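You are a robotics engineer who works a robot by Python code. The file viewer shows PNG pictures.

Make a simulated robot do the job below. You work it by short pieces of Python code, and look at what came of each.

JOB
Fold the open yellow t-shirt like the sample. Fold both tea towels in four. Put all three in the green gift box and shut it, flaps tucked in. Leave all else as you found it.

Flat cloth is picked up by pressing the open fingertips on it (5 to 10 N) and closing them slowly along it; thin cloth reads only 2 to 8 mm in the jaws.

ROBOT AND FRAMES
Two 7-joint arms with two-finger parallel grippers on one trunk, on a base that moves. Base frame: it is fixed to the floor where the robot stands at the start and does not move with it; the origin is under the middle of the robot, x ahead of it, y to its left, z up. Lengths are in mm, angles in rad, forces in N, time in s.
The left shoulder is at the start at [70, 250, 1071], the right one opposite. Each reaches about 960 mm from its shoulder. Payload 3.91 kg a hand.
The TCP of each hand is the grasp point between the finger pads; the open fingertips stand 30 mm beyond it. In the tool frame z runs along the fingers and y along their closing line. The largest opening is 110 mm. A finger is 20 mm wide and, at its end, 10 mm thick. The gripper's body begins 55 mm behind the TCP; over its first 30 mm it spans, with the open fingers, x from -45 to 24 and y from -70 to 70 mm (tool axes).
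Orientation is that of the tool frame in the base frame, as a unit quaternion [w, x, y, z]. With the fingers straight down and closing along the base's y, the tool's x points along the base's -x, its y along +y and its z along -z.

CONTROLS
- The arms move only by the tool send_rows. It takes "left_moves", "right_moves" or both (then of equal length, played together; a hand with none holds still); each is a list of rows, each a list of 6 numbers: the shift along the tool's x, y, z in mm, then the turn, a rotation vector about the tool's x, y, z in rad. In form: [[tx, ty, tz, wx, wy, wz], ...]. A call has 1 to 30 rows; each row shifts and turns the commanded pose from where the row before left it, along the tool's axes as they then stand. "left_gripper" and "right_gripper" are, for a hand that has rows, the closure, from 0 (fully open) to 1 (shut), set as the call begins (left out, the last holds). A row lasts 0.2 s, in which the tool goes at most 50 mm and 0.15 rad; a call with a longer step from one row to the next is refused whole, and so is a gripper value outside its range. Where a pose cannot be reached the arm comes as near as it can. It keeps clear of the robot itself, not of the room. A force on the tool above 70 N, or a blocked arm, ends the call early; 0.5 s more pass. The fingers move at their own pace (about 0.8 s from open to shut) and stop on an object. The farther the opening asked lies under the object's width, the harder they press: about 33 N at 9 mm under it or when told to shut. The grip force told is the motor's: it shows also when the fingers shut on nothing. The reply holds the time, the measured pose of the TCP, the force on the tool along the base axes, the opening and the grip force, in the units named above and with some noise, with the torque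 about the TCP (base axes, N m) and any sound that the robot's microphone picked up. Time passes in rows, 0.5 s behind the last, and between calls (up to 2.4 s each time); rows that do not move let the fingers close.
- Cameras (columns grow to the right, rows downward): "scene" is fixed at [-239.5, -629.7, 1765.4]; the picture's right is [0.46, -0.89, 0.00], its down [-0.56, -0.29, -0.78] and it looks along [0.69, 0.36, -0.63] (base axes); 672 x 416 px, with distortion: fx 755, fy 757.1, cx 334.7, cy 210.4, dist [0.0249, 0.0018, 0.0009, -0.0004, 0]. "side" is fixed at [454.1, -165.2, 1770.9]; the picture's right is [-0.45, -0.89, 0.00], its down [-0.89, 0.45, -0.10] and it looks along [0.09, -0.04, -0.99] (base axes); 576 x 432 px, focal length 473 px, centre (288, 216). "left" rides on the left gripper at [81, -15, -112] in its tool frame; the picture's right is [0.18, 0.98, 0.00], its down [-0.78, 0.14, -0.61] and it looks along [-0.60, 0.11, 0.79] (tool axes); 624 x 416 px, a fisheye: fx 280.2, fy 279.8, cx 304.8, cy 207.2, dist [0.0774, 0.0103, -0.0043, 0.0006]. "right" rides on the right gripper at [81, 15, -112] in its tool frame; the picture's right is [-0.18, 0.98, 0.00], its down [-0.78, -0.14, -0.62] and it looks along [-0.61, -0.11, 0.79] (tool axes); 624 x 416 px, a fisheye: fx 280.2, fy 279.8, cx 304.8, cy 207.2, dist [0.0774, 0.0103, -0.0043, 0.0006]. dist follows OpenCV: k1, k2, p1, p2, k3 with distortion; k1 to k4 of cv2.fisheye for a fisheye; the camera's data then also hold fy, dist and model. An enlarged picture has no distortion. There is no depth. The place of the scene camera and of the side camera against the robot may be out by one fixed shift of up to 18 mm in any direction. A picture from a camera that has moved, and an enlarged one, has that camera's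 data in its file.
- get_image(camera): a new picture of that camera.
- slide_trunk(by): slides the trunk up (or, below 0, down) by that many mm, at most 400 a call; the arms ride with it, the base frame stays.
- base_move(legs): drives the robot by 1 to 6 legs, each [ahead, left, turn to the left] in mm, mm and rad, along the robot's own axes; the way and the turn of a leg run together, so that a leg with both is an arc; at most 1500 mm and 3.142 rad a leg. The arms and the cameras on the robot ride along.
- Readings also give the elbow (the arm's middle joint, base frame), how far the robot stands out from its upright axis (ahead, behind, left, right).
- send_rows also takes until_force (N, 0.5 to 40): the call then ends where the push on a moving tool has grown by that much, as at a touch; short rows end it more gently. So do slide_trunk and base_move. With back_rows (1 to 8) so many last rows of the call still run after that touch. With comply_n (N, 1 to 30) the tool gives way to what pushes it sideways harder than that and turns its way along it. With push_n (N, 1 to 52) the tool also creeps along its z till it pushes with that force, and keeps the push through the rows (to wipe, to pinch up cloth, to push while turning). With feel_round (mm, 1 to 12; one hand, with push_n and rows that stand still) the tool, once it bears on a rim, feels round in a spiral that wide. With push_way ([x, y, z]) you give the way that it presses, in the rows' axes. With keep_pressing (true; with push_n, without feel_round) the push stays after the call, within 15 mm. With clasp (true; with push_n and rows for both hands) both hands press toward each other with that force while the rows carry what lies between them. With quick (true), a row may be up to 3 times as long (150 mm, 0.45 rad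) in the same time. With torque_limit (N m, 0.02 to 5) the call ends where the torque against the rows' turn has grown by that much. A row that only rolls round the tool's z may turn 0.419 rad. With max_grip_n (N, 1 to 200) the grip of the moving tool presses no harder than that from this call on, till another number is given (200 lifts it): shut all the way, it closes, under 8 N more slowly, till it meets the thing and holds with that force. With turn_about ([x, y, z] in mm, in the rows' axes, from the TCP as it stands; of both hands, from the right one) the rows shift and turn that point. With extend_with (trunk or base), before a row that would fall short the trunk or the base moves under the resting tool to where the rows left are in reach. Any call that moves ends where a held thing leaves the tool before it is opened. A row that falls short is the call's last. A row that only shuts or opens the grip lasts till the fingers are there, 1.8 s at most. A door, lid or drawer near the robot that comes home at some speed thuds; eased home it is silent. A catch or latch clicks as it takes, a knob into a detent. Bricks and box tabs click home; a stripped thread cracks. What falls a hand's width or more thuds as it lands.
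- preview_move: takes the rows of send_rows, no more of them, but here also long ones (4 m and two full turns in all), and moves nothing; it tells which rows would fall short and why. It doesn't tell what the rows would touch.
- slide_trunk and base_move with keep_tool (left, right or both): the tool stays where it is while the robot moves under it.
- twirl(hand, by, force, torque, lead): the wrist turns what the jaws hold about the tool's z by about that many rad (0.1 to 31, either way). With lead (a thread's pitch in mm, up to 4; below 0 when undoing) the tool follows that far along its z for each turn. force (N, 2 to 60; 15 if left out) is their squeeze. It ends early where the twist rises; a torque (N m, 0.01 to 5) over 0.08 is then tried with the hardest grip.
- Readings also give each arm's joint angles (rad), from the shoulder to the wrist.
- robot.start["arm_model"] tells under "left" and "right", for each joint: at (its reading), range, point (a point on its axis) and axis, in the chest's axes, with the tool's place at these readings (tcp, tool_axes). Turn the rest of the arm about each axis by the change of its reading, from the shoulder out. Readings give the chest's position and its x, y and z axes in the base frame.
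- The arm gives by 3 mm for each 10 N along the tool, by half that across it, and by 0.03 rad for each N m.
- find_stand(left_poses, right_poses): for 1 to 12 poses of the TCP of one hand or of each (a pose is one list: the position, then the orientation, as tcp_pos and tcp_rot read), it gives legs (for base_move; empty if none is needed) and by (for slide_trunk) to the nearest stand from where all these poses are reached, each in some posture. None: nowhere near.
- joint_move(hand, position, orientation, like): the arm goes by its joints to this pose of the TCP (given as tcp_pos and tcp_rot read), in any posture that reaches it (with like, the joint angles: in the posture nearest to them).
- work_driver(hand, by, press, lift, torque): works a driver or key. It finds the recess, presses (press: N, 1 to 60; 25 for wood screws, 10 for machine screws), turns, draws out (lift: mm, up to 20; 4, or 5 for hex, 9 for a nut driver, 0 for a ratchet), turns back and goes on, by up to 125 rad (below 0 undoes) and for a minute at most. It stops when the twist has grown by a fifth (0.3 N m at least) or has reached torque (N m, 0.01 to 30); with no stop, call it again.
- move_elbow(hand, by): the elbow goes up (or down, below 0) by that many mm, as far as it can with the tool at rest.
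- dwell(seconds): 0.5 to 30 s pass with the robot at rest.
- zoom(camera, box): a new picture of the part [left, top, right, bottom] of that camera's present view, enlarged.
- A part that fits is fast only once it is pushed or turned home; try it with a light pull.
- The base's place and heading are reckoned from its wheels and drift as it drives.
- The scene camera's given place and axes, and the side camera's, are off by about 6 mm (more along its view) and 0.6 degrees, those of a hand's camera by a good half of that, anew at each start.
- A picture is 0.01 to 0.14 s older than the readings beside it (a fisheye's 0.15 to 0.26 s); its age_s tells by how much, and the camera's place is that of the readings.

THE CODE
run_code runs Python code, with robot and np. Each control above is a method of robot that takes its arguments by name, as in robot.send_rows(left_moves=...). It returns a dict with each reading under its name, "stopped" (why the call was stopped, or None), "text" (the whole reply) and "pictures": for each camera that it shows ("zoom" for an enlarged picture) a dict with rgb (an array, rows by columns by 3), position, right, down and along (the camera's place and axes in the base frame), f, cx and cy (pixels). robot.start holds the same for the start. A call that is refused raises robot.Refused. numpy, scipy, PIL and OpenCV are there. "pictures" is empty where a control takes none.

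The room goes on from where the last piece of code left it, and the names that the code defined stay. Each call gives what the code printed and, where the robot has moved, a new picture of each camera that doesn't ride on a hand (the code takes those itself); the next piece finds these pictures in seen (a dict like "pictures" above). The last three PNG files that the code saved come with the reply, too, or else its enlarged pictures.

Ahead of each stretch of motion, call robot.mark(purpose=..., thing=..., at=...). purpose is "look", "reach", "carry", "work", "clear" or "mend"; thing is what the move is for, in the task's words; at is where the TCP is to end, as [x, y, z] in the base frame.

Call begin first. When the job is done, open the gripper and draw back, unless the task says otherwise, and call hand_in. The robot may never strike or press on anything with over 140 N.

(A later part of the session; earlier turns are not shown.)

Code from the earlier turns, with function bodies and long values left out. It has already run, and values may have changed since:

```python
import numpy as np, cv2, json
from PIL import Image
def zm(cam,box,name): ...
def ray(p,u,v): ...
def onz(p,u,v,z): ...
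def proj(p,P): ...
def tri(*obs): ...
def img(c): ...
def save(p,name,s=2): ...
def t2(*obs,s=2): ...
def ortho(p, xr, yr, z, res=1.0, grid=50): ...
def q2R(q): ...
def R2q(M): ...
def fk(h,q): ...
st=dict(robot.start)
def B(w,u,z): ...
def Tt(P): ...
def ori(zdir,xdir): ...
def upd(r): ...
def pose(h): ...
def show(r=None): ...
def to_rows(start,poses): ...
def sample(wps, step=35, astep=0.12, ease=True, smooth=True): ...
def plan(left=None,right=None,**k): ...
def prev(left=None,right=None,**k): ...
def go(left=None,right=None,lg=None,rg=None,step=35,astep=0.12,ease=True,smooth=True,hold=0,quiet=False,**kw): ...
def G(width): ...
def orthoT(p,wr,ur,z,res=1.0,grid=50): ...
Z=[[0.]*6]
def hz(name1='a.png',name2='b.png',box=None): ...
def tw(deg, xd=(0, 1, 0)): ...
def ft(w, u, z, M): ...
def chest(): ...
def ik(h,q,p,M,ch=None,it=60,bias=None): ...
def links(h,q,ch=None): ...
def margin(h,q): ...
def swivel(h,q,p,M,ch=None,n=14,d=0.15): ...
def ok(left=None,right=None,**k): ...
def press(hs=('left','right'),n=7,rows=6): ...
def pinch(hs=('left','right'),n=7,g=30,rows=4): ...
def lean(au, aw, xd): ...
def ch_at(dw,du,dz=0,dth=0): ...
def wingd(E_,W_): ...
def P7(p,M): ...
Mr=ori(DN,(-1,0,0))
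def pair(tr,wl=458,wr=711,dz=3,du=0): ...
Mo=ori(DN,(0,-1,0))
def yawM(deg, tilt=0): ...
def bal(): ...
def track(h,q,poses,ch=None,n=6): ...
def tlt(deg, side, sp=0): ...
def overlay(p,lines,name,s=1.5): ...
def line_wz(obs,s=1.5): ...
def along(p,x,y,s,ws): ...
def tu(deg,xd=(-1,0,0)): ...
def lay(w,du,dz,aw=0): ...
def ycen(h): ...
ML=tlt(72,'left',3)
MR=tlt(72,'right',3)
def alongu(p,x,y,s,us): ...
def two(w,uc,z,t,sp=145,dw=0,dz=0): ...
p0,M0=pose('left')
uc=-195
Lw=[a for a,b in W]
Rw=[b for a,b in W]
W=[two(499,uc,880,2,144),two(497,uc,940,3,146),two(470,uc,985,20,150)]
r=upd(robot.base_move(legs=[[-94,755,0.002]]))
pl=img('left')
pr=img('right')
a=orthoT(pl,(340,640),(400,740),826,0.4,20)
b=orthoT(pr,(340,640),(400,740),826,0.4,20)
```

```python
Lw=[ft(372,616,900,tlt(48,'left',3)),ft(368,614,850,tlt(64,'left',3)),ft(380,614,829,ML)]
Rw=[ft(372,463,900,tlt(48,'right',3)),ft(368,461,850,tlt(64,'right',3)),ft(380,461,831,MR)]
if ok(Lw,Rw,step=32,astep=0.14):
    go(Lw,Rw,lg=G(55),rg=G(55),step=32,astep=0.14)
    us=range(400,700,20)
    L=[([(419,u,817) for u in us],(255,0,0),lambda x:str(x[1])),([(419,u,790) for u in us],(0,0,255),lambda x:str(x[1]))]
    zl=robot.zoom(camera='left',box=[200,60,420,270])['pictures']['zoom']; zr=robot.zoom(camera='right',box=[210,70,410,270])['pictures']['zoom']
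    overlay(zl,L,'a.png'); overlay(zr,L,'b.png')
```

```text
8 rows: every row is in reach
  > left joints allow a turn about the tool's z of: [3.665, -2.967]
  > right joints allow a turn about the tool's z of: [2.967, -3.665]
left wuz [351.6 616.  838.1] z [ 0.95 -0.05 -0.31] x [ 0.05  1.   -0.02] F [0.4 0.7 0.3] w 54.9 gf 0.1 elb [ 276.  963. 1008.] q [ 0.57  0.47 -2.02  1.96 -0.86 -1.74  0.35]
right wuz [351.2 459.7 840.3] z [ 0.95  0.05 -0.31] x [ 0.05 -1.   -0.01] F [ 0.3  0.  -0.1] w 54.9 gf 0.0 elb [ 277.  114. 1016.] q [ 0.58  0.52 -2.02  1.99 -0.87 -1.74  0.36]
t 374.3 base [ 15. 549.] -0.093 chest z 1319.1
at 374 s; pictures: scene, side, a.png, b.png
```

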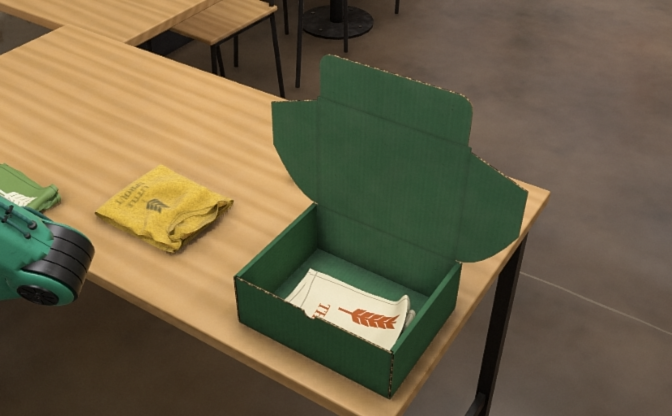

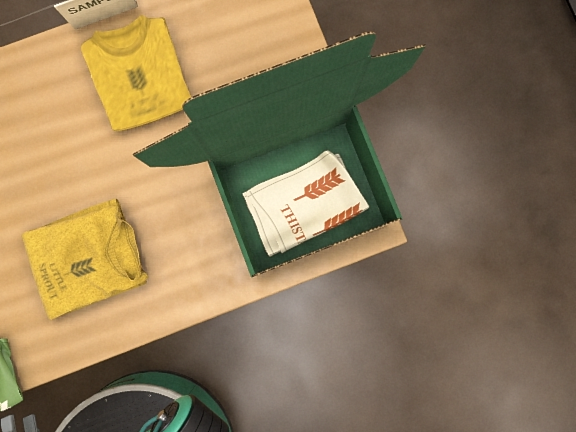

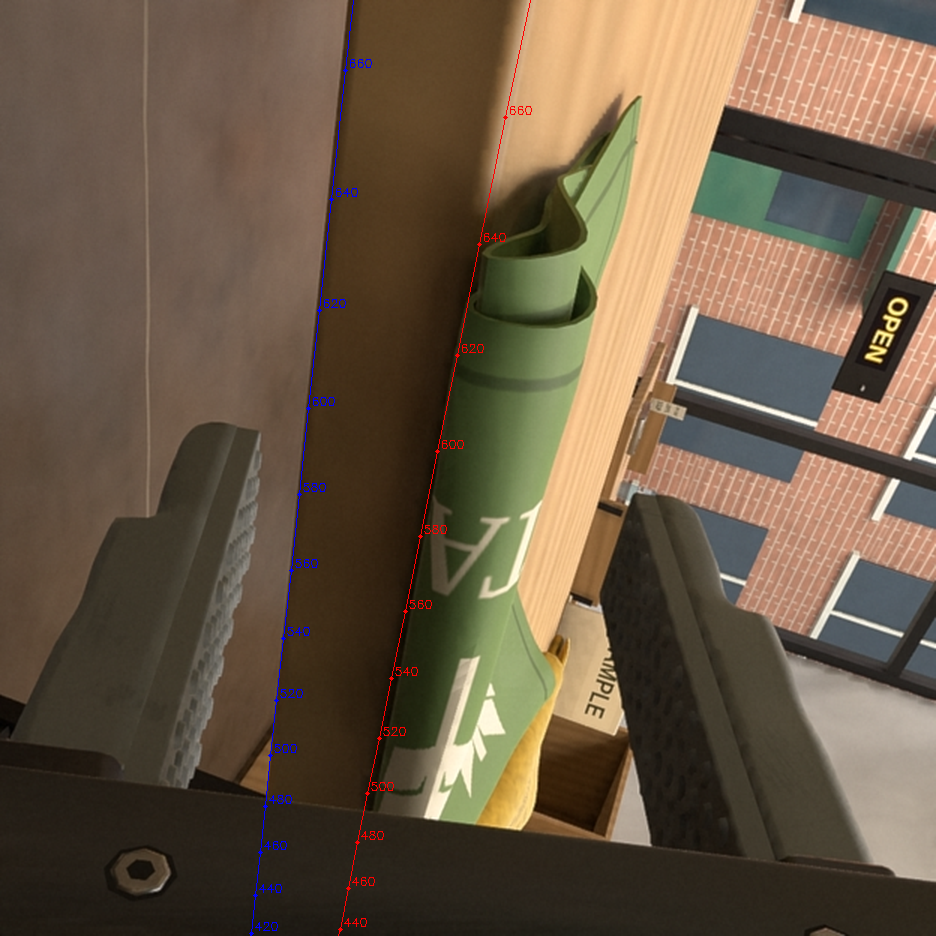

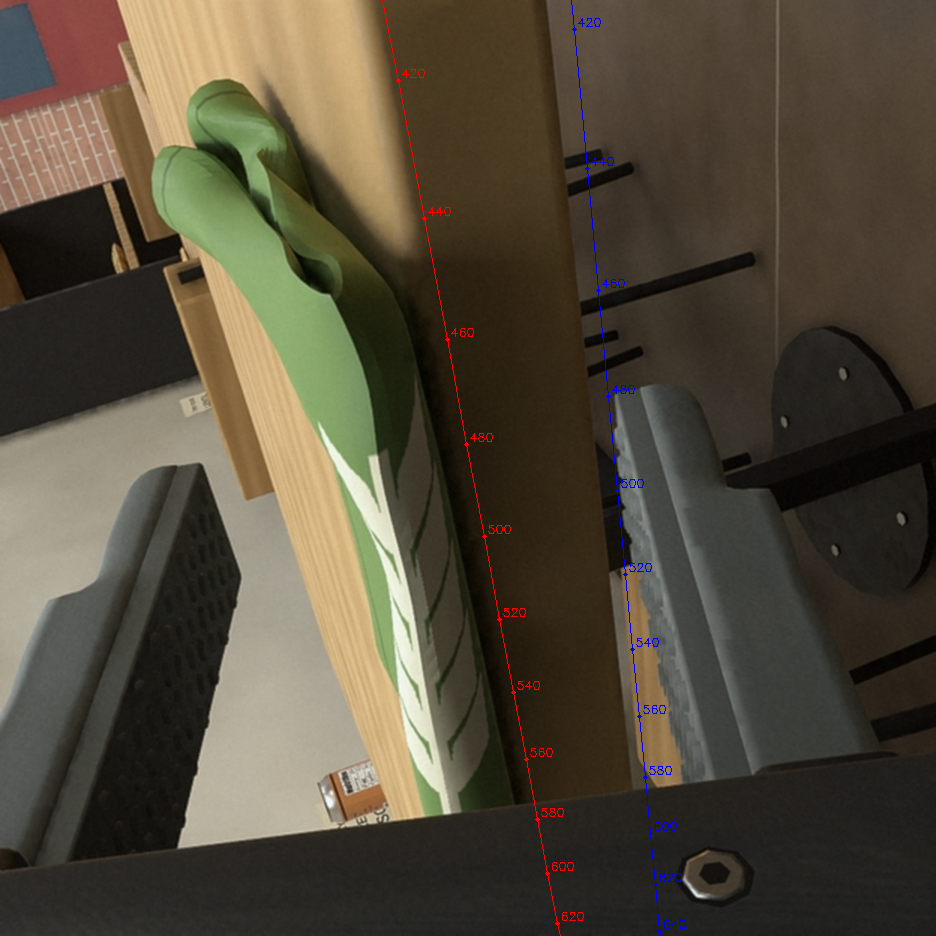

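```python
go([ft(419,614,831,ML)],[ft(419,463,833,MR)],step=16,quiet=True)
r=upd(robot.send_rows(left_moves=Z*5,right_moves=Z*5,left_gripper=1,right_gripper=1,max_grip_n=14)); show(r)
hz(box=[220,90,400,260])
```

```text
> left_mean force: [0.58, 0.03, 0.24]
  > right_mean force: [0.08, 0.0, -0.33]
  > left joints allow a turn about the tool's z of: [3.84, -2.967]
  > right joints allow a turn about the tool's z of: [2.967, -3.84]
left wuz [390.4 615.7 840.4] z [ 0.95 -0.05 -0.31] x [ 0.05  1.   -0.02] F [ 0.8 -0.3  0.2] w 15.4 gf 12.6 elb [ 292.  967. 1019.] q [ 0.62  0.48 -1.97  1.94 -0.8  -1.67  0.35]
right wuz [391.2 462.  842.3] z [ 0.95  0.05 -0.31] x [ 0.05 -1.   -0.02] F [ 0.2  0.3 -0.4] w 4.6 gf 14.3 elb [ 291.  113. 1026.] q [ 0.62  0.52 -1.98  1.96 -0.81 -1.67  0.37]
t 379.3 base [ 15. 549.] -0.093 chest z 1318.8
at 379 s; pictures: scene, side, a.png, b.png
```

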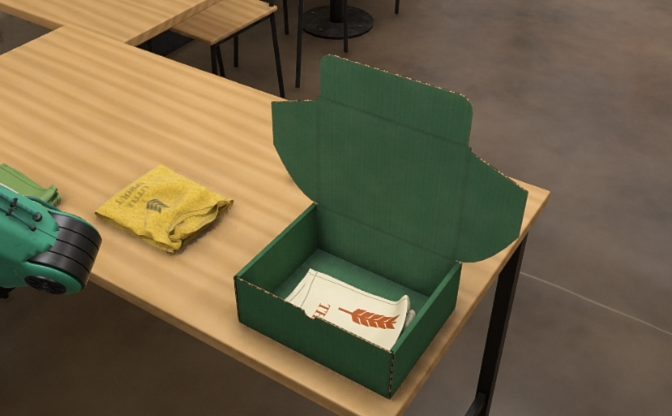

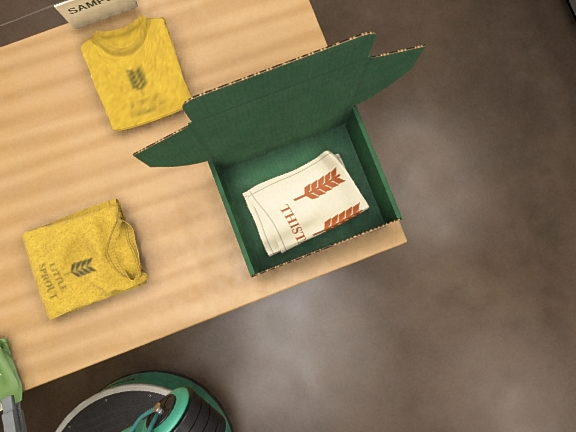

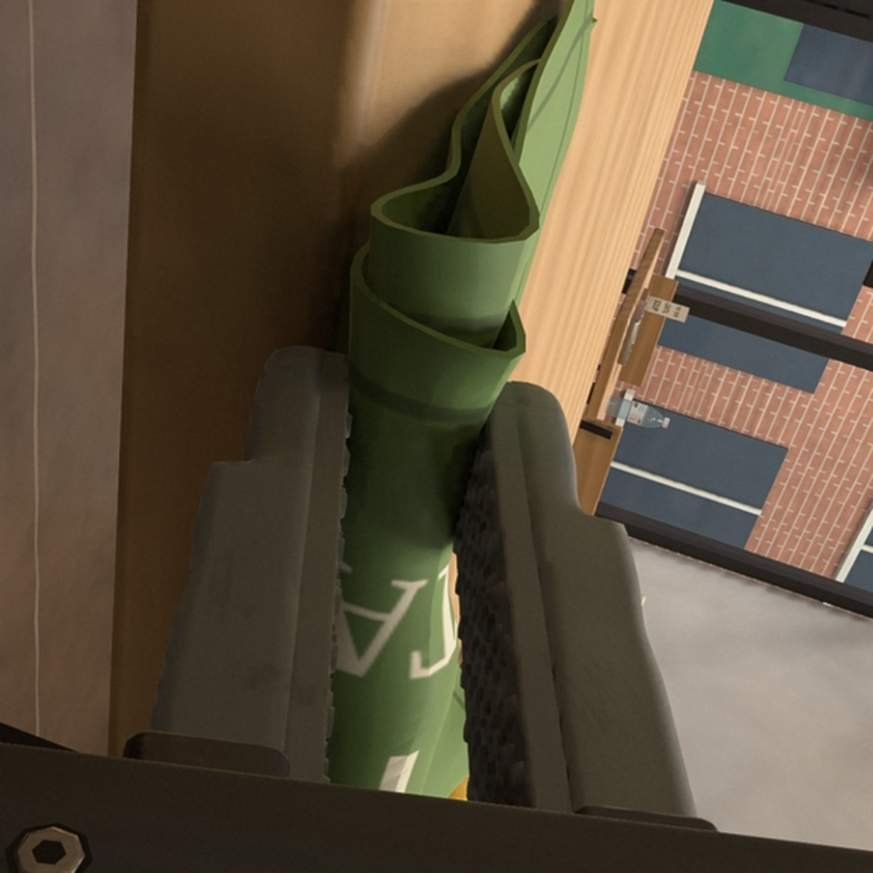

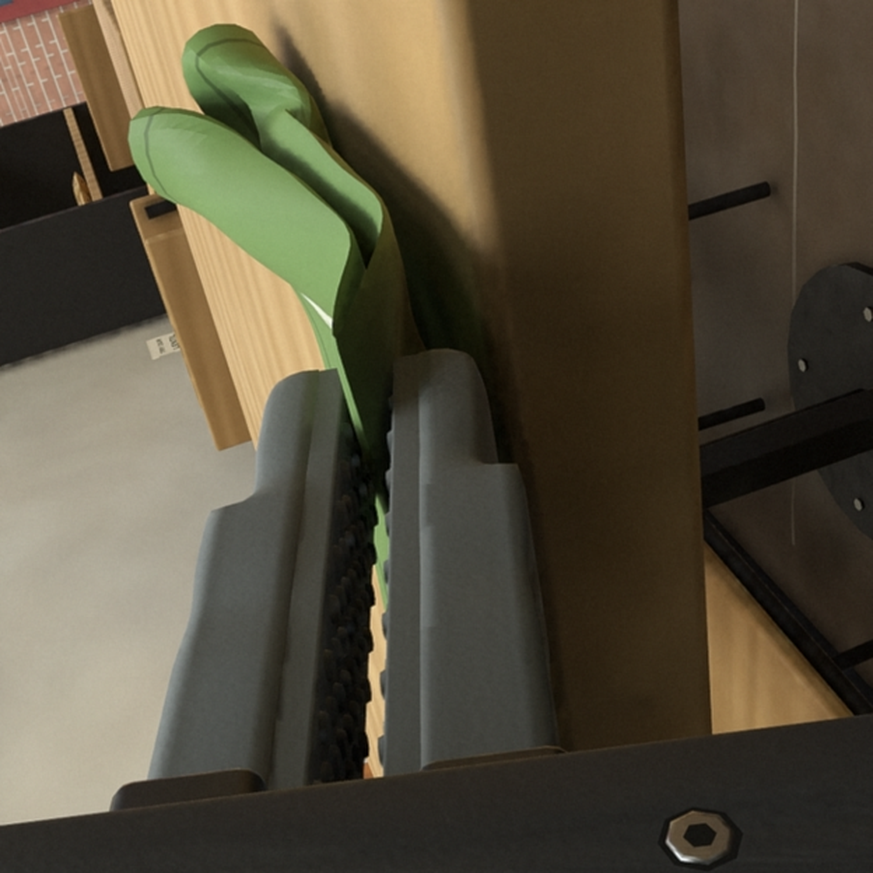

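```python
r=upd(robot.send_rows(left_moves=Z*3,left_gripper=1,max_grip_n=33)); show(r)
hz(box=[220,90,400,260])
```

```text
> left_mean force: [0.62, -0.32, 0.33]
  > right_mean force: [0.17, 0.52, -0.33]
  > left joints allow a turn about the tool's z of: [3.84, -2.967]
left wuz [389.7 615.6 840.5] z [ 0.95 -0.06 -0.31] x [ 0.05  1.   -0.02] F [ 0.6 -0.4  0.5] w 4.0 gf 10.1 elb [ 291.  967. 1019.] q [ 0.62  0.48 -1.97  1.94 -0.8  -1.67  0.35]
right wuz [391.2 462.  842.3] z [ 0.95  0.05 -0.31] x [ 0.05 -1.   -0.02] F [ 0.1  0.6 -0.3] w 4.6 gf 13.7 elb [ 291.  113. 1026.] q [ 0.62  0.52 -1.98  1.96 -0.81 -1.67  0.37]
t 380.0 base [ 15. 549.] -0.093 chest z 1318.8
at 380 s; pictures: scene, side, a.png, b.png
```

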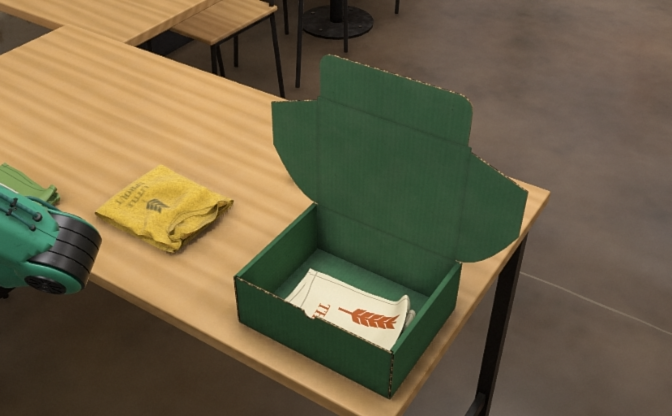

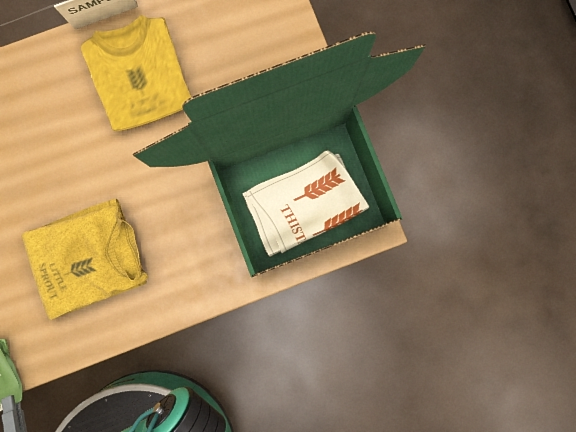

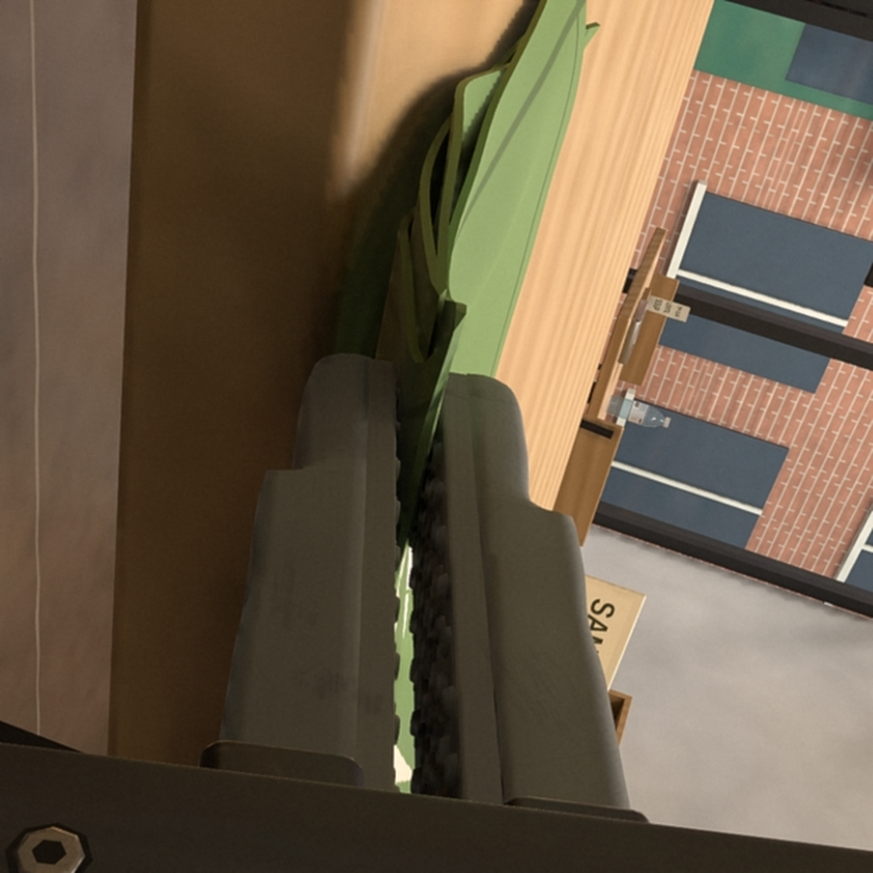

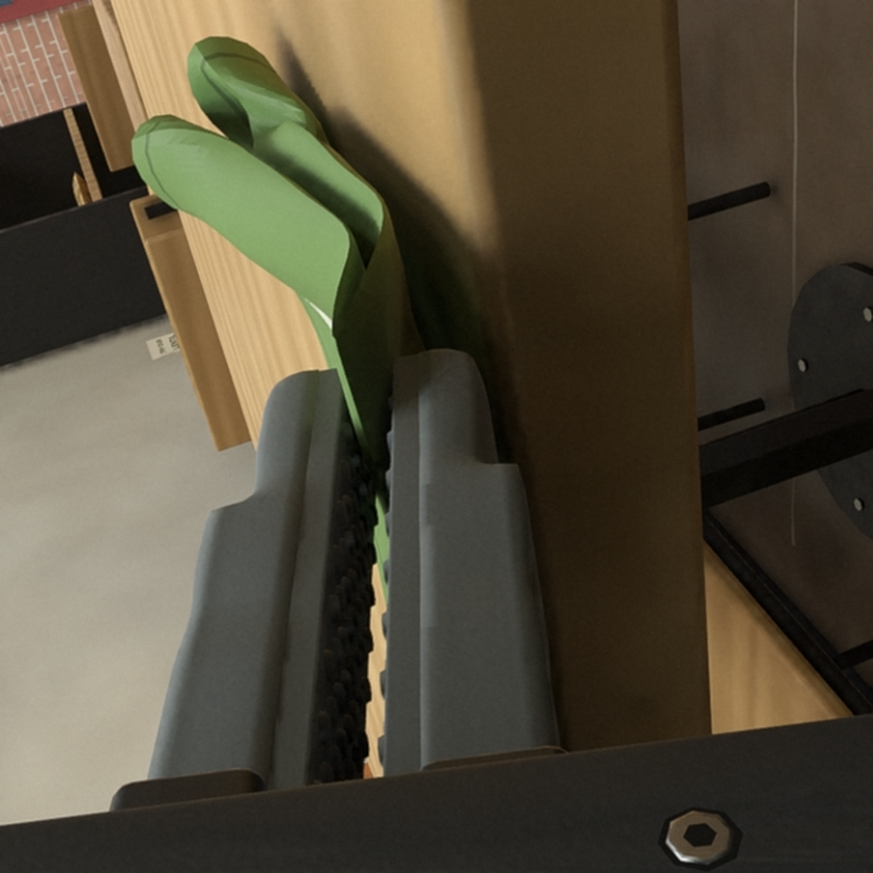

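```python
W=[two(428,539,877,60,150),two(448,540,962,40,149),two(456,542,1078,25,149)]
Lw=[a for a,b in W]; Rw=[b for a,b in W]
if ok(Lw,Rw,step=35):
    robot.mark(purpose='carry',thing='green tea towel into the gift box',at=list(B(540,-115,890)))
    r=go(Lw,Rw,step=35)
    if min(st['left_grip_width'],st['right_grip_width'])>3:
        r=upd(robot.base_move(legs=[[88,-760,0]])); show(r)
    pl=img('left'); pr=img('right')
    a=orthoT(pl,(400,760),(-400,20),922,0.45,20); b=orthoT(pr,(400,760),(-400,20),922,0.45,20)
    save(a,'a.png',1.0) if not isinstance(a,Image.Image) else a.save('a.png')
    save(b,'b.png',1.0) if not isinstance(b,Image.Image) else b.save('b.png')
```

```text
10 rows: every row is in reach
  > left joints allow a turn about the tool's z of: [3.84, -2.967]
  > right joints allow a turn about the tool's z of: [2.967, -3.84]
left wuz [ 443.1  618.7 1105.5] z [ 0.42 -0.05 -0.9 ] x [ 0.02  1.   -0.05] F [ 0.2 -0.1 -0.3] w 4.0 gf 9.6 elb [ 416.  982. 1186.] q [ 1.18  0.52 -1.33  2.39  0.89 -1.85  0.08]
right wuz [ 443.1  466.6 1105.2] z [ 0.42  0.05 -0.9 ] x [ 0.03 -1.   -0.04] F [-0.1 -0.4 -0.3] w 4.5 gf 13.4 elb [ 414.  102. 1190.] q [ 1.18  0.56 -1.34  2.4   0.9  -1.84  0.07]
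t 382.5 base [ 15. 549.] -0.093 chest z 1318.3
left wuz [ 529.3 -119.8 1105.3] z [ 0.42 -0.05 -0.9 ] x [ 0.02  1.   -0.05] F [ 0.1  0.2 -0.3] w 4.0 gf 9.2 elb [ 501.  243. 1185.] q [ 1.17  0.53 -1.33  2.39  0.89 -1.85  0.08]
right wuz [ 529.2 -271.4 1105.6] z [ 0.42  0.05 -0.9 ] x [ 0.03 -1.   -0.04] F [ 0.2  0.  -0.3] w 4.5 gf 13.6 elb [ 501. -637. 1189.] q [ 1.18  0.56 -1.34  2.4   0.9  -1.84  0.07]
t 387.0 base [ 106. -193.] -0.092 chest z 1318.4
at 388 s; pictures: scene, side, a.png, b.png
```

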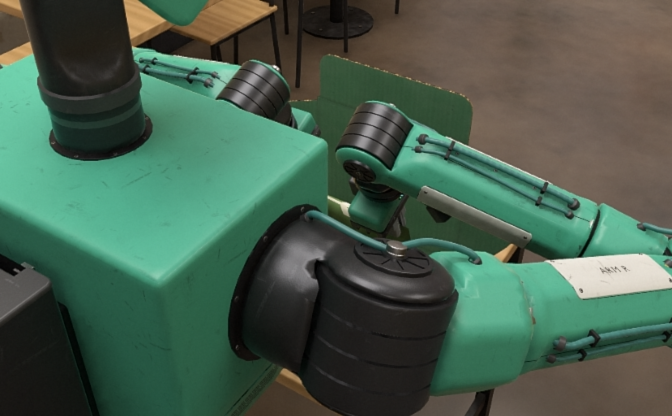

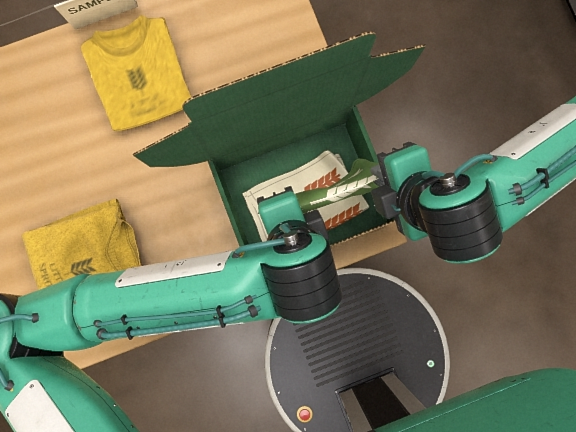

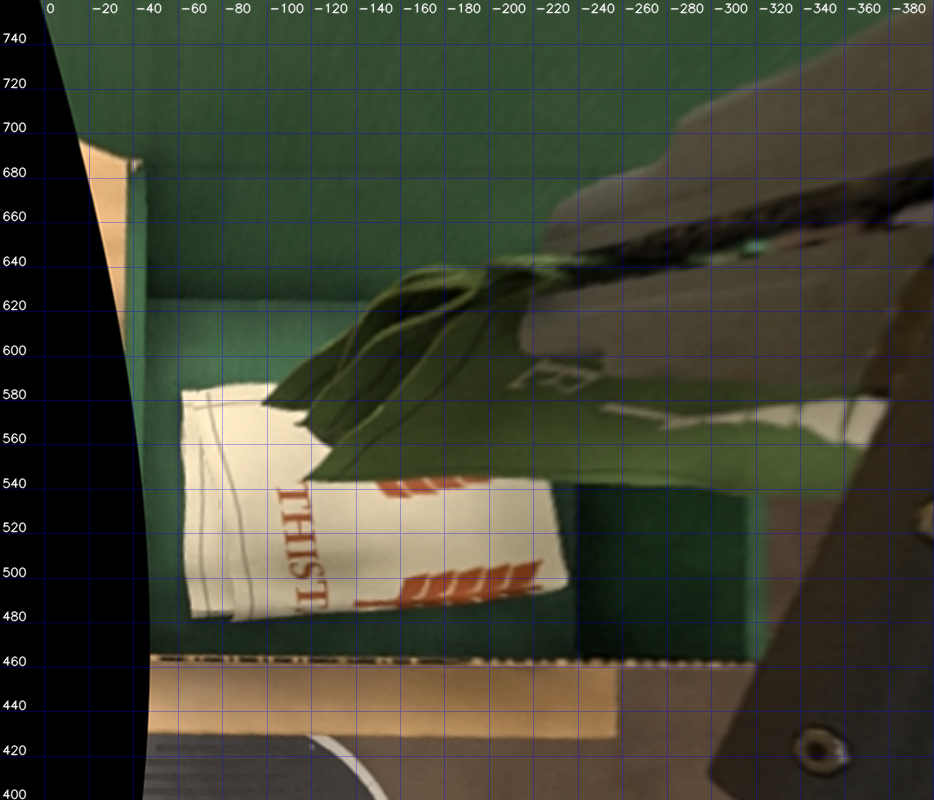

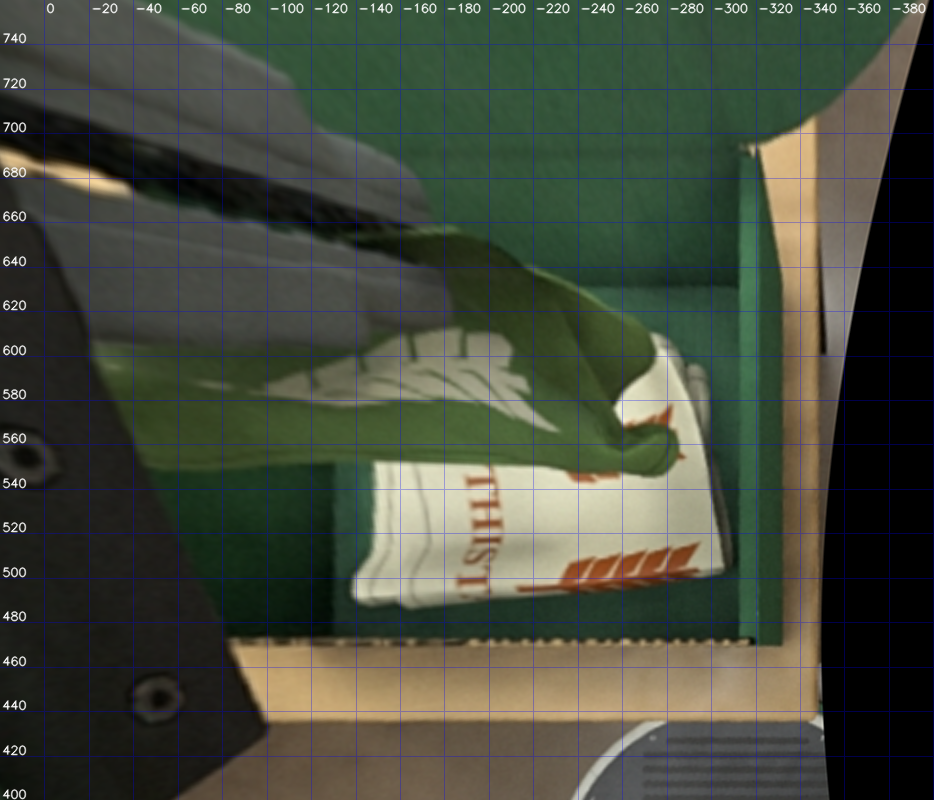

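```python
uc=-182; sp=149
W=[two(612,uc-3,1025,28,sp),two(650,uc,968,30,sp),two(636,uc,935,31,sp),two(603,uc,900,28,sp),two(570,uc,874,21,sp),two(546,uc,862,13,sp)]
Lw=[a for a,b in W]; Rw=[b for a,b in W]
if ok(Lw,Rw,step=24):
    r=go(Lw,Rw,step=24)
    hz(box=[150,20,470,280])
```

```text
14 rows: every row is in reach
  > left joints allow a turn about the tool's z of: [3.665, -4.363]
  > right joints allow a turn about the tool's z of: [4.189, -3.665]
left wuz [ 539.4 -105.9  891.5] z [ 0.22 -0.06 -0.97] x [ 0.01  1.   -0.05] F [ 0.5 -0.4  0.1] w 4.0 gf 9.6 elb [ 440.  269. 1110.] q [ 0.91  0.61 -1.55  2.07  0.7  -1.44 -0.09]
right wuz [ 539.5 -258.8  890.8] z [ 0.23  0.05 -0.97] x [ 0.01 -1.   -0.05] F [ 0.4 -0.3 -0.2] w 4.5 gf 14.0 elb [ 450. -635. 1101.] q [ 0.89  0.56 -1.54  2.05  0.68 -1.47 -0.07]
t 391.7 base [ 106. -192.] -0.092 chest z 1319.4
at 392 s; pictures: scene, side, a.png, b.png
```

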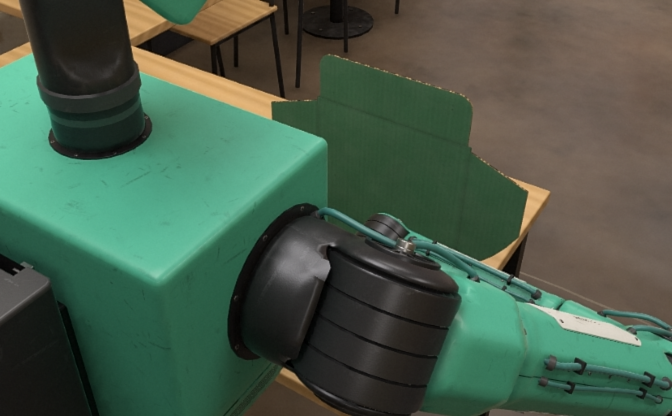

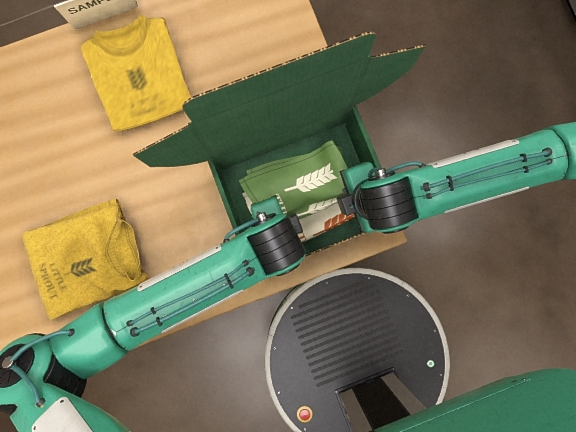

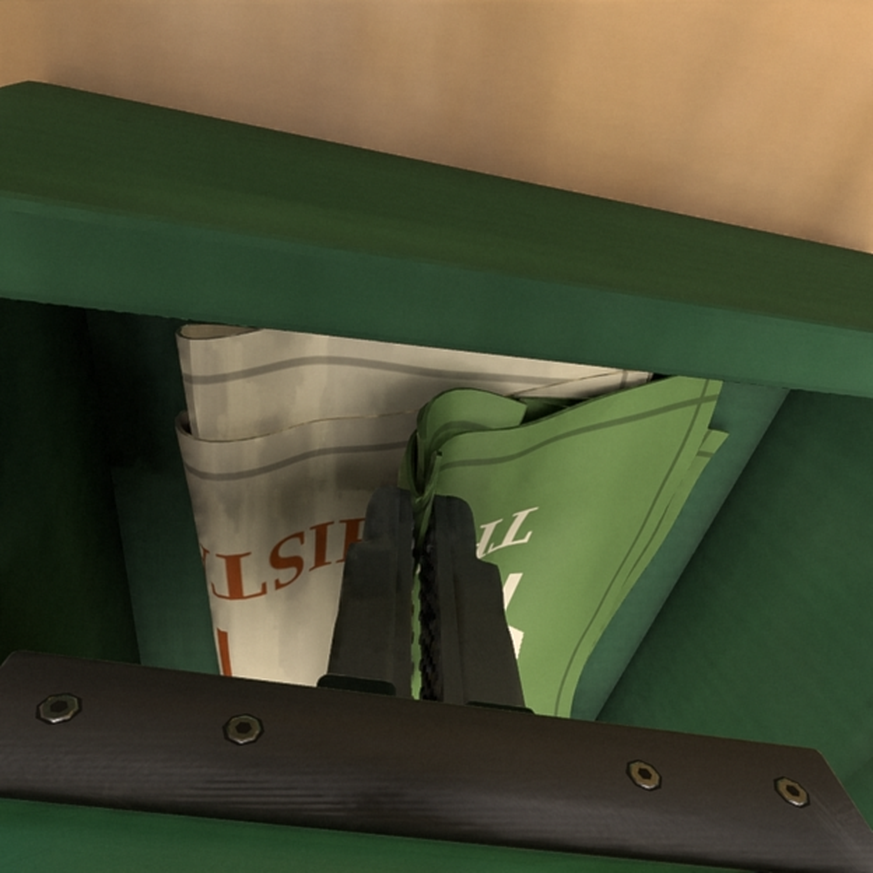

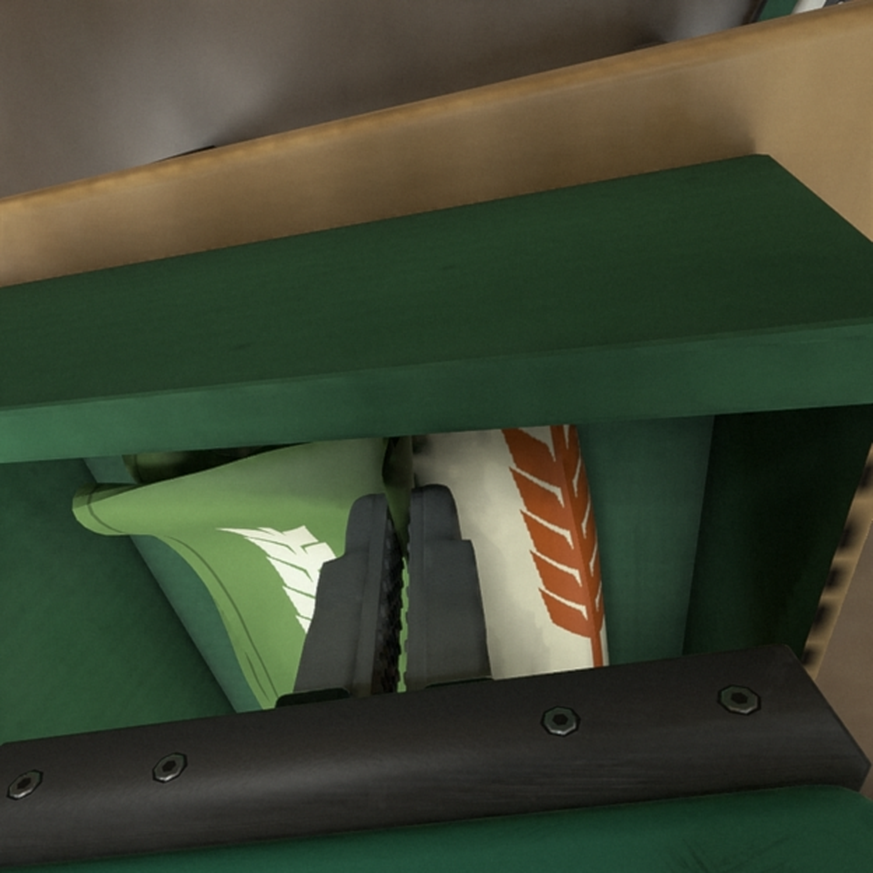

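```python
ps=img('side')
a=orthoT(ps,(460,780),(80,420),835,0.4,20); save(a,'c.png',1.0) if not isinstance(a,Image.Image) else a.save('c.png')
robot.mark(purpose='clear',thing='green tea towel',at=list(B(520,-105,975)))
W=[two(542,uc,861,12,sp),two(532,uc,862,10,sp)]
go([a for a,b in W],[b for a,b in W],lg=G(34),rg=G(34),step=4,quiet=True)
W=[two(524,uc,886,9,sp),two(515,uc,960,8,sp+6)]
r=go([a for a,b in W],[b for a,b in W],step=25)
hz('a.png','b.png',box=[150,0,470,280])
```

```text
> left joints allow a turn about the tool's z of: [3.491, -3.316]
  > right joints allow a turn about the tool's z of: [3.316, -3.491]
left wuz [ 509.6 -102.   989.2] z [ 0.14 -0.05 -0.99] x [ 0.01  1.   -0.05] F [ 0.4  0.  -0.1] w 34.0 gf 0.1 elb [ 460.  276. 1145.] q [ 1.02  0.62 -1.44  2.25  0.96 -1.63 -0.02]
right wuz [ 511.3 -261.2  990. ] z [ 0.14  0.06 -0.99] x [ 0.01 -1.   -0.06] F [ 0.  -0.5 -0.3] w 34.4 gf 0.0 elb [ 472. -640. 1135.] q [ 1.01  0.57 -1.43  2.23  0.95 -1.66  0.  ]
t 394.9 base [ 106. -192.] -0.092 chest z 1318.1
at 395 s; pictures: scene, side, c.png, a.png, b.png
```

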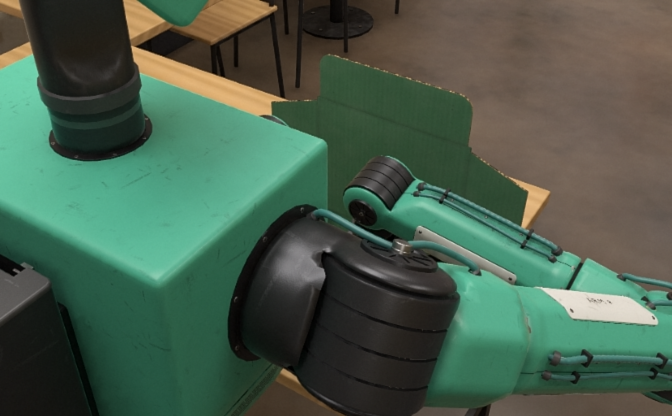

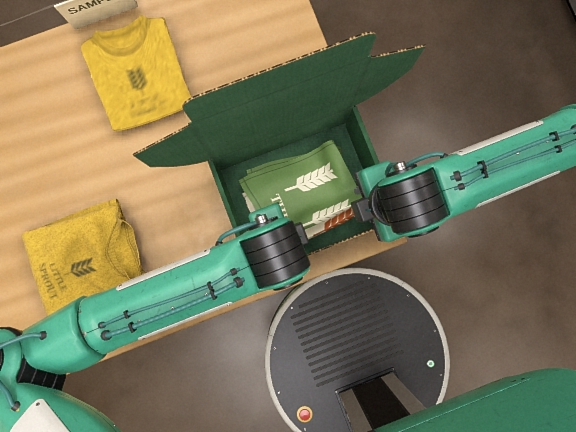

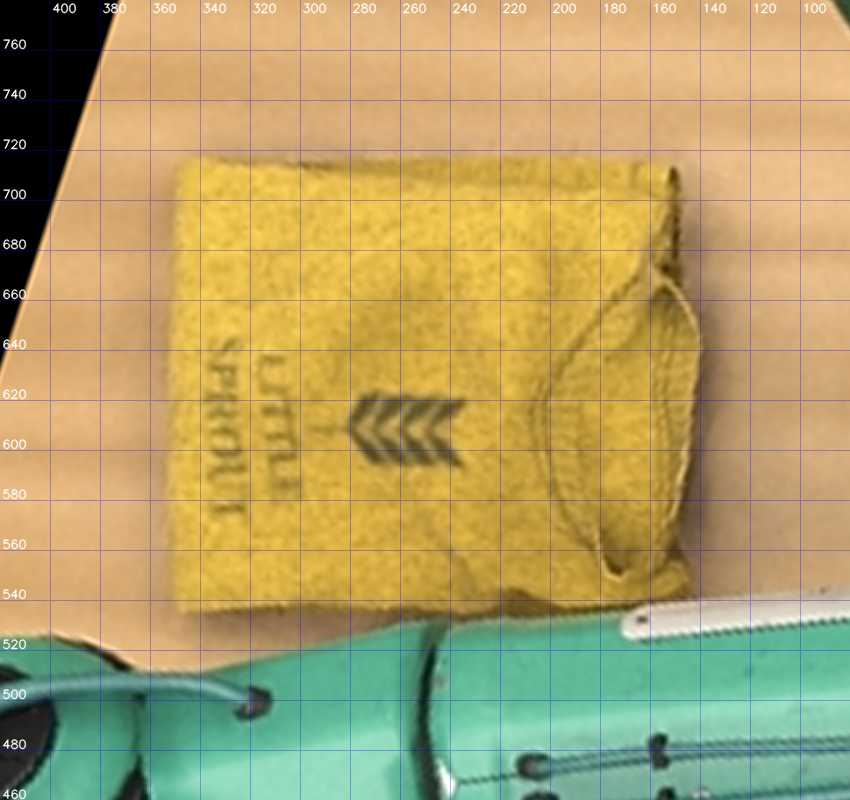

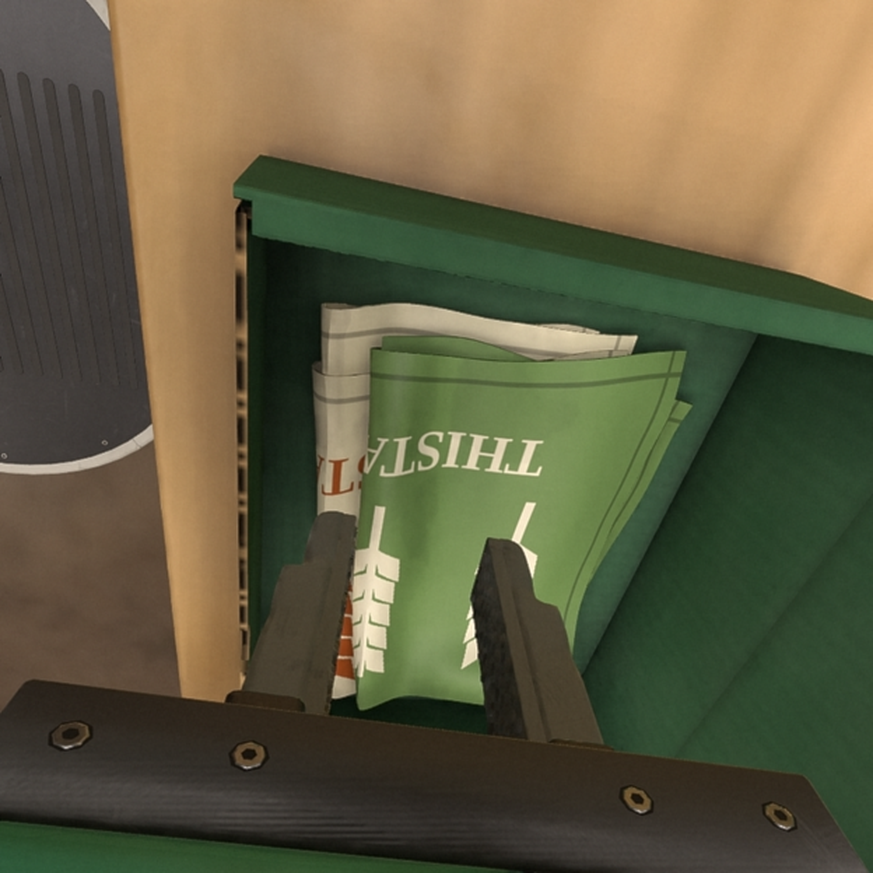

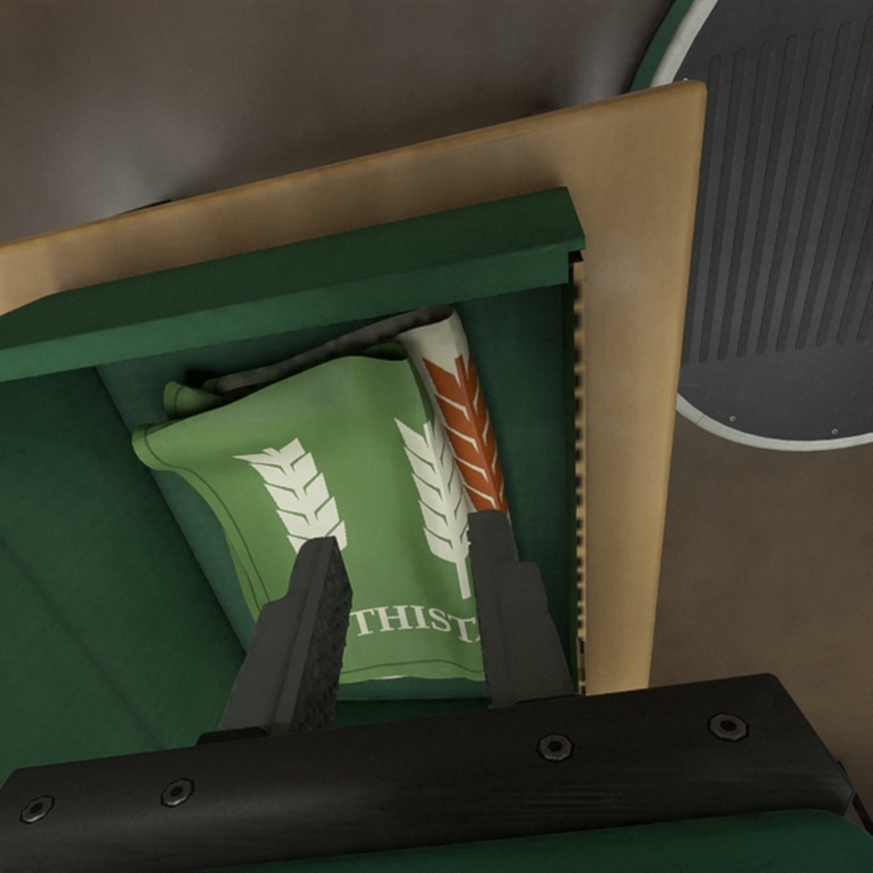

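```python
q=track('left',np.array(st['left_joint angles']),[ft(530,150,960,yawM(45)),ft(618,345,900,Mr),ft(618,345,822,Mr),ft(600,250,1020,lean(-20,0,(-1,0,0))),ft(565,60,1135,lean(-30,0,(-1,0,0))),ft(575,-270,1135,lean(-30,0,(-1,0,0))),ft(578,-270,1040,lean(-30,0,(-1,0,0))),ft(578,-115,890,lean(-30,0,(-1,0,0)))])
Lw=[ft(530,130,965,yawM(45)),ft(618,345,905,Mr)]
Rw=[ft(470,-360,1010,tlt(5,'right',2)),ft(450,-470,1060,Mo)]
if ok(Lw,Rw,step=42,astep=0.14):
    robot.mark(purpose='reach',thing='yellow t-shirt, folded',at=list(B(618,340,852)))
    go(Lw,Rw,lg=G(55),step=42,astep=0.14)
    pl=img('left')
    a=orthoT(pl,(500,760),(100,420),835,0.35,20); save(a,'a.png',1.0) if not isinstance(a,Image.Image) else a.save('a.png')
    save(pl,'b.png',2)
```

```text
left [530. 150. 990.] q [ 0.92  1.24 -1.25  2.18  1.23 -1.45  0.14] m 0.33 E [ 295.  432. 1232.] W [ 530.  150. 1180.] e 0.0
left [618. 345. 930.] q [ 0.87  1.28 -1.21  1.61  1.36 -1.26  0.32] m 0.74 E [ 279.  438. 1236.] W [ 618.  345. 1120.] e 0.0
left [618. 345. 852.] q [ 0.79  1.19 -1.26  1.48  1.32 -1.13  0.3 ] m 0.88 E [ 294.  424. 1204.] W [ 618.  345. 1042.] e 0.0
left [ 600.  260. 1048.] q [ 0.93  1.38 -1.08  1.8   1.76 -1.34  0.34] m 0.67 E [ 253.  449. 1269.] W [ 600.  325. 1227.] e 0.0
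left [ 565.   75. 1161.] q [ 1.09  1.23 -0.99  2.14  1.84 -1.36  0.85] m 0.37 E [ 311.  431. 1257.] W [ 565.  170. 1326.] e 0.0
left [ 575. -255. 1161.] q [ 1.27  0.38 -1.22  1.98  1.42 -1.37  1.52] m 0.53 E [ 538.  191. 1212.] W [ 575. -160. 1326.] e 0.0
left [ 578. -255. 1066.] q [ 1.13  0.4  -1.32  1.94  1.28 -1.25  1.45] m 0.57 E [ 516.  199. 1163.] W [ 578. -160. 1231.] e 0.0
left [ 578. -100.  916.] q [ 0.89  0.76 -1.39  1.93  1.26 -0.99  1.06] m 0.59 E [ 411.  322. 1130.] W [ 578.   -5. 1081.] e 0.0
13 rows: every row is in reach
  > left joints allow a turn about the tool's z of: [3.316, -2.618]
  > right joints allow a turn about the tool's z of: [3.316, -2.618]
left wuz [616.8 345.4 935.7] z [ 0.  0. -1.] x [-1. -0. -0.] F [ 0.2 -0.2  0.1] w 55.0 gf 0.1 elb [ 273.  437. 1243.] q [ 0.87  1.29 -1.21  1.62  1.36 -1.26  0.32]
right wuz [ 450.3 -470.2 1090.7] z [-0.01 -0.   -1.  ] x [ 0. -1.  0.] F [-0.2 -0.1 -0.3] w 34.4 gf 0.0 elb [ 312. -814. 1257.] q [ 1.09  1.24 -1.19  2.52  1.42 -1.65 -0.33]
t 398.4 base [ 106. -192.] -0.092 chest z 1319.2
at 398 s; pictures: scene, side, a.png, b.png
```

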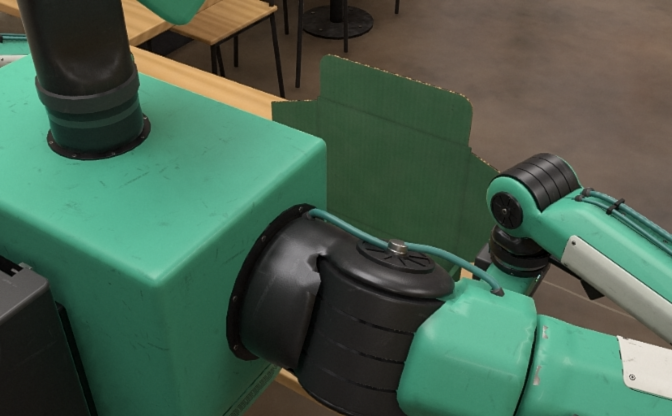

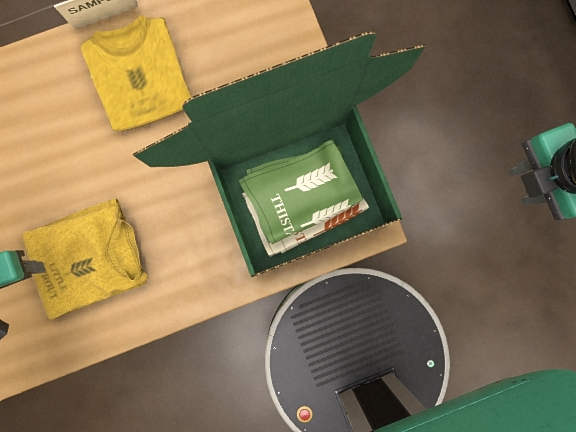

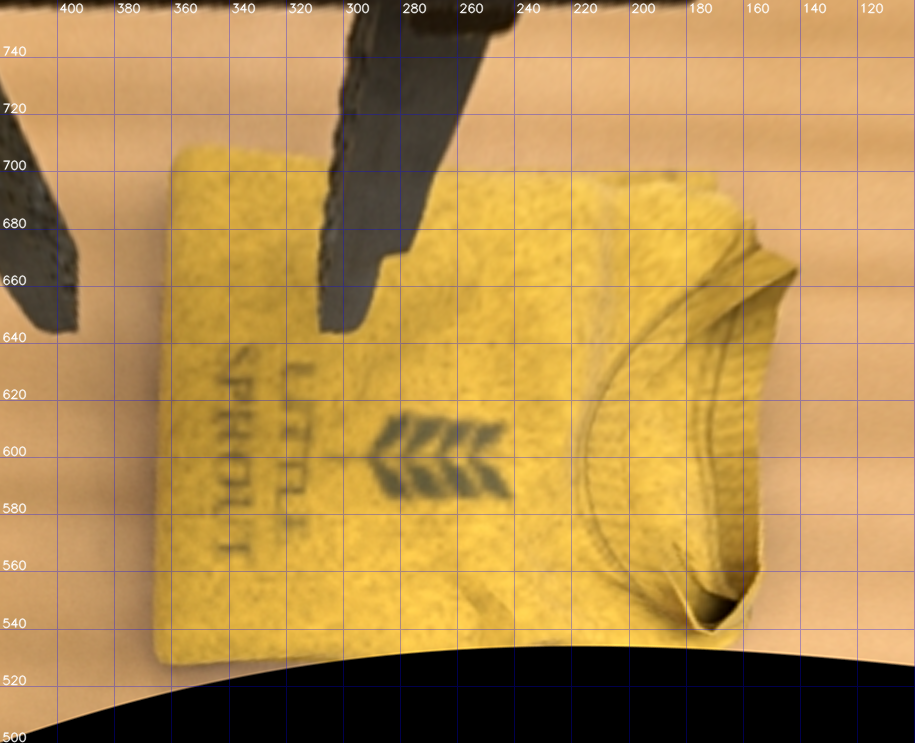

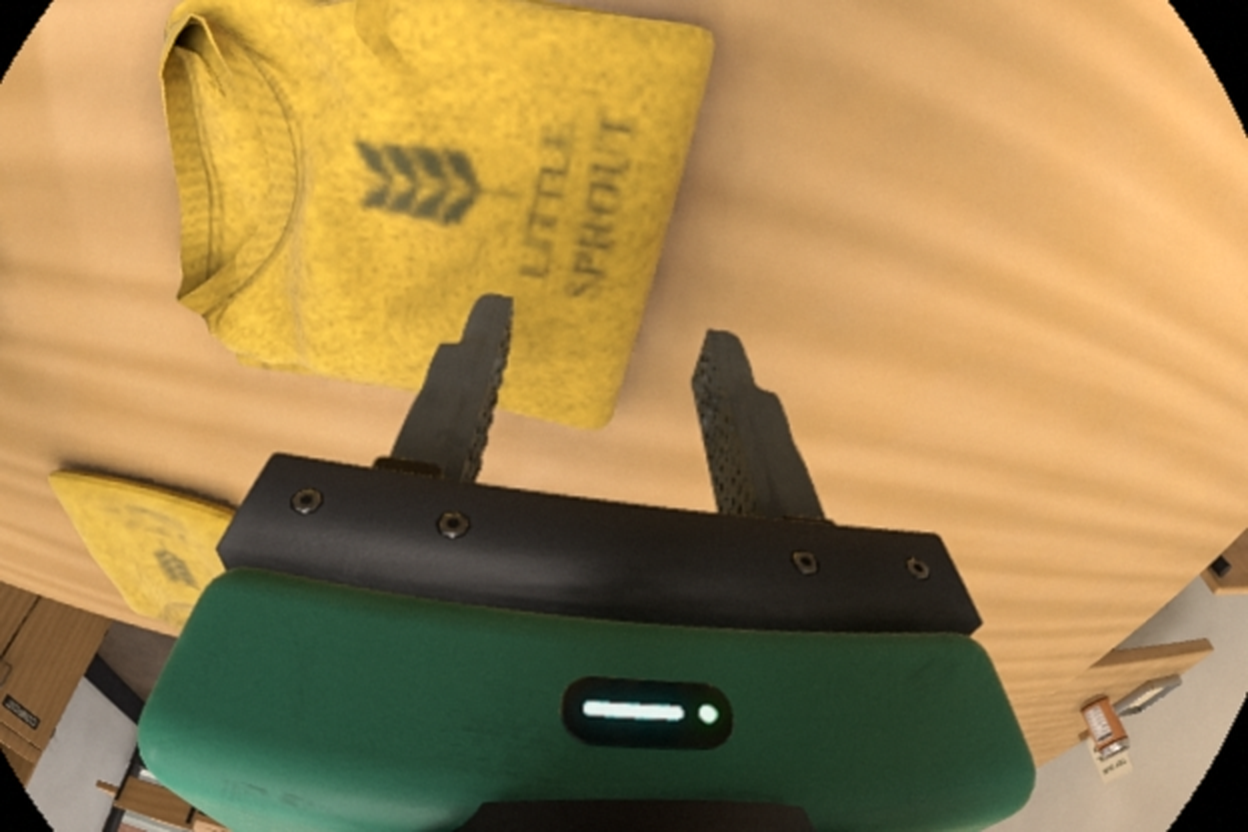

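```python
MS7=lean(-7,0,(-1,0,0))
go([ft(617,344,826,MS7)],None,lg=G(50),step=22,quiet=True)
for k in range(3):
    r=upd(robot.send_rows(left_moves=Z*2,push_n=7)); print(st['left_force'],pose('left')[0][2],round(ycen('left'),1))
    if st['left_force'][2]>4.5: break
p=robot.zoom(camera='left',box=[190,60,430,270])['pictures']['zoom']; save(p,'a.png',1.4)
```

```text
[1.1, 0.5, 2.3] 851.7 -35.6
[0.6, 0.4, 4.4] 850.7 -25.2
[0.2, 0.7, 6.4] 850.4 -25.4
at 402 s; pictures: scene, side, a.png
```

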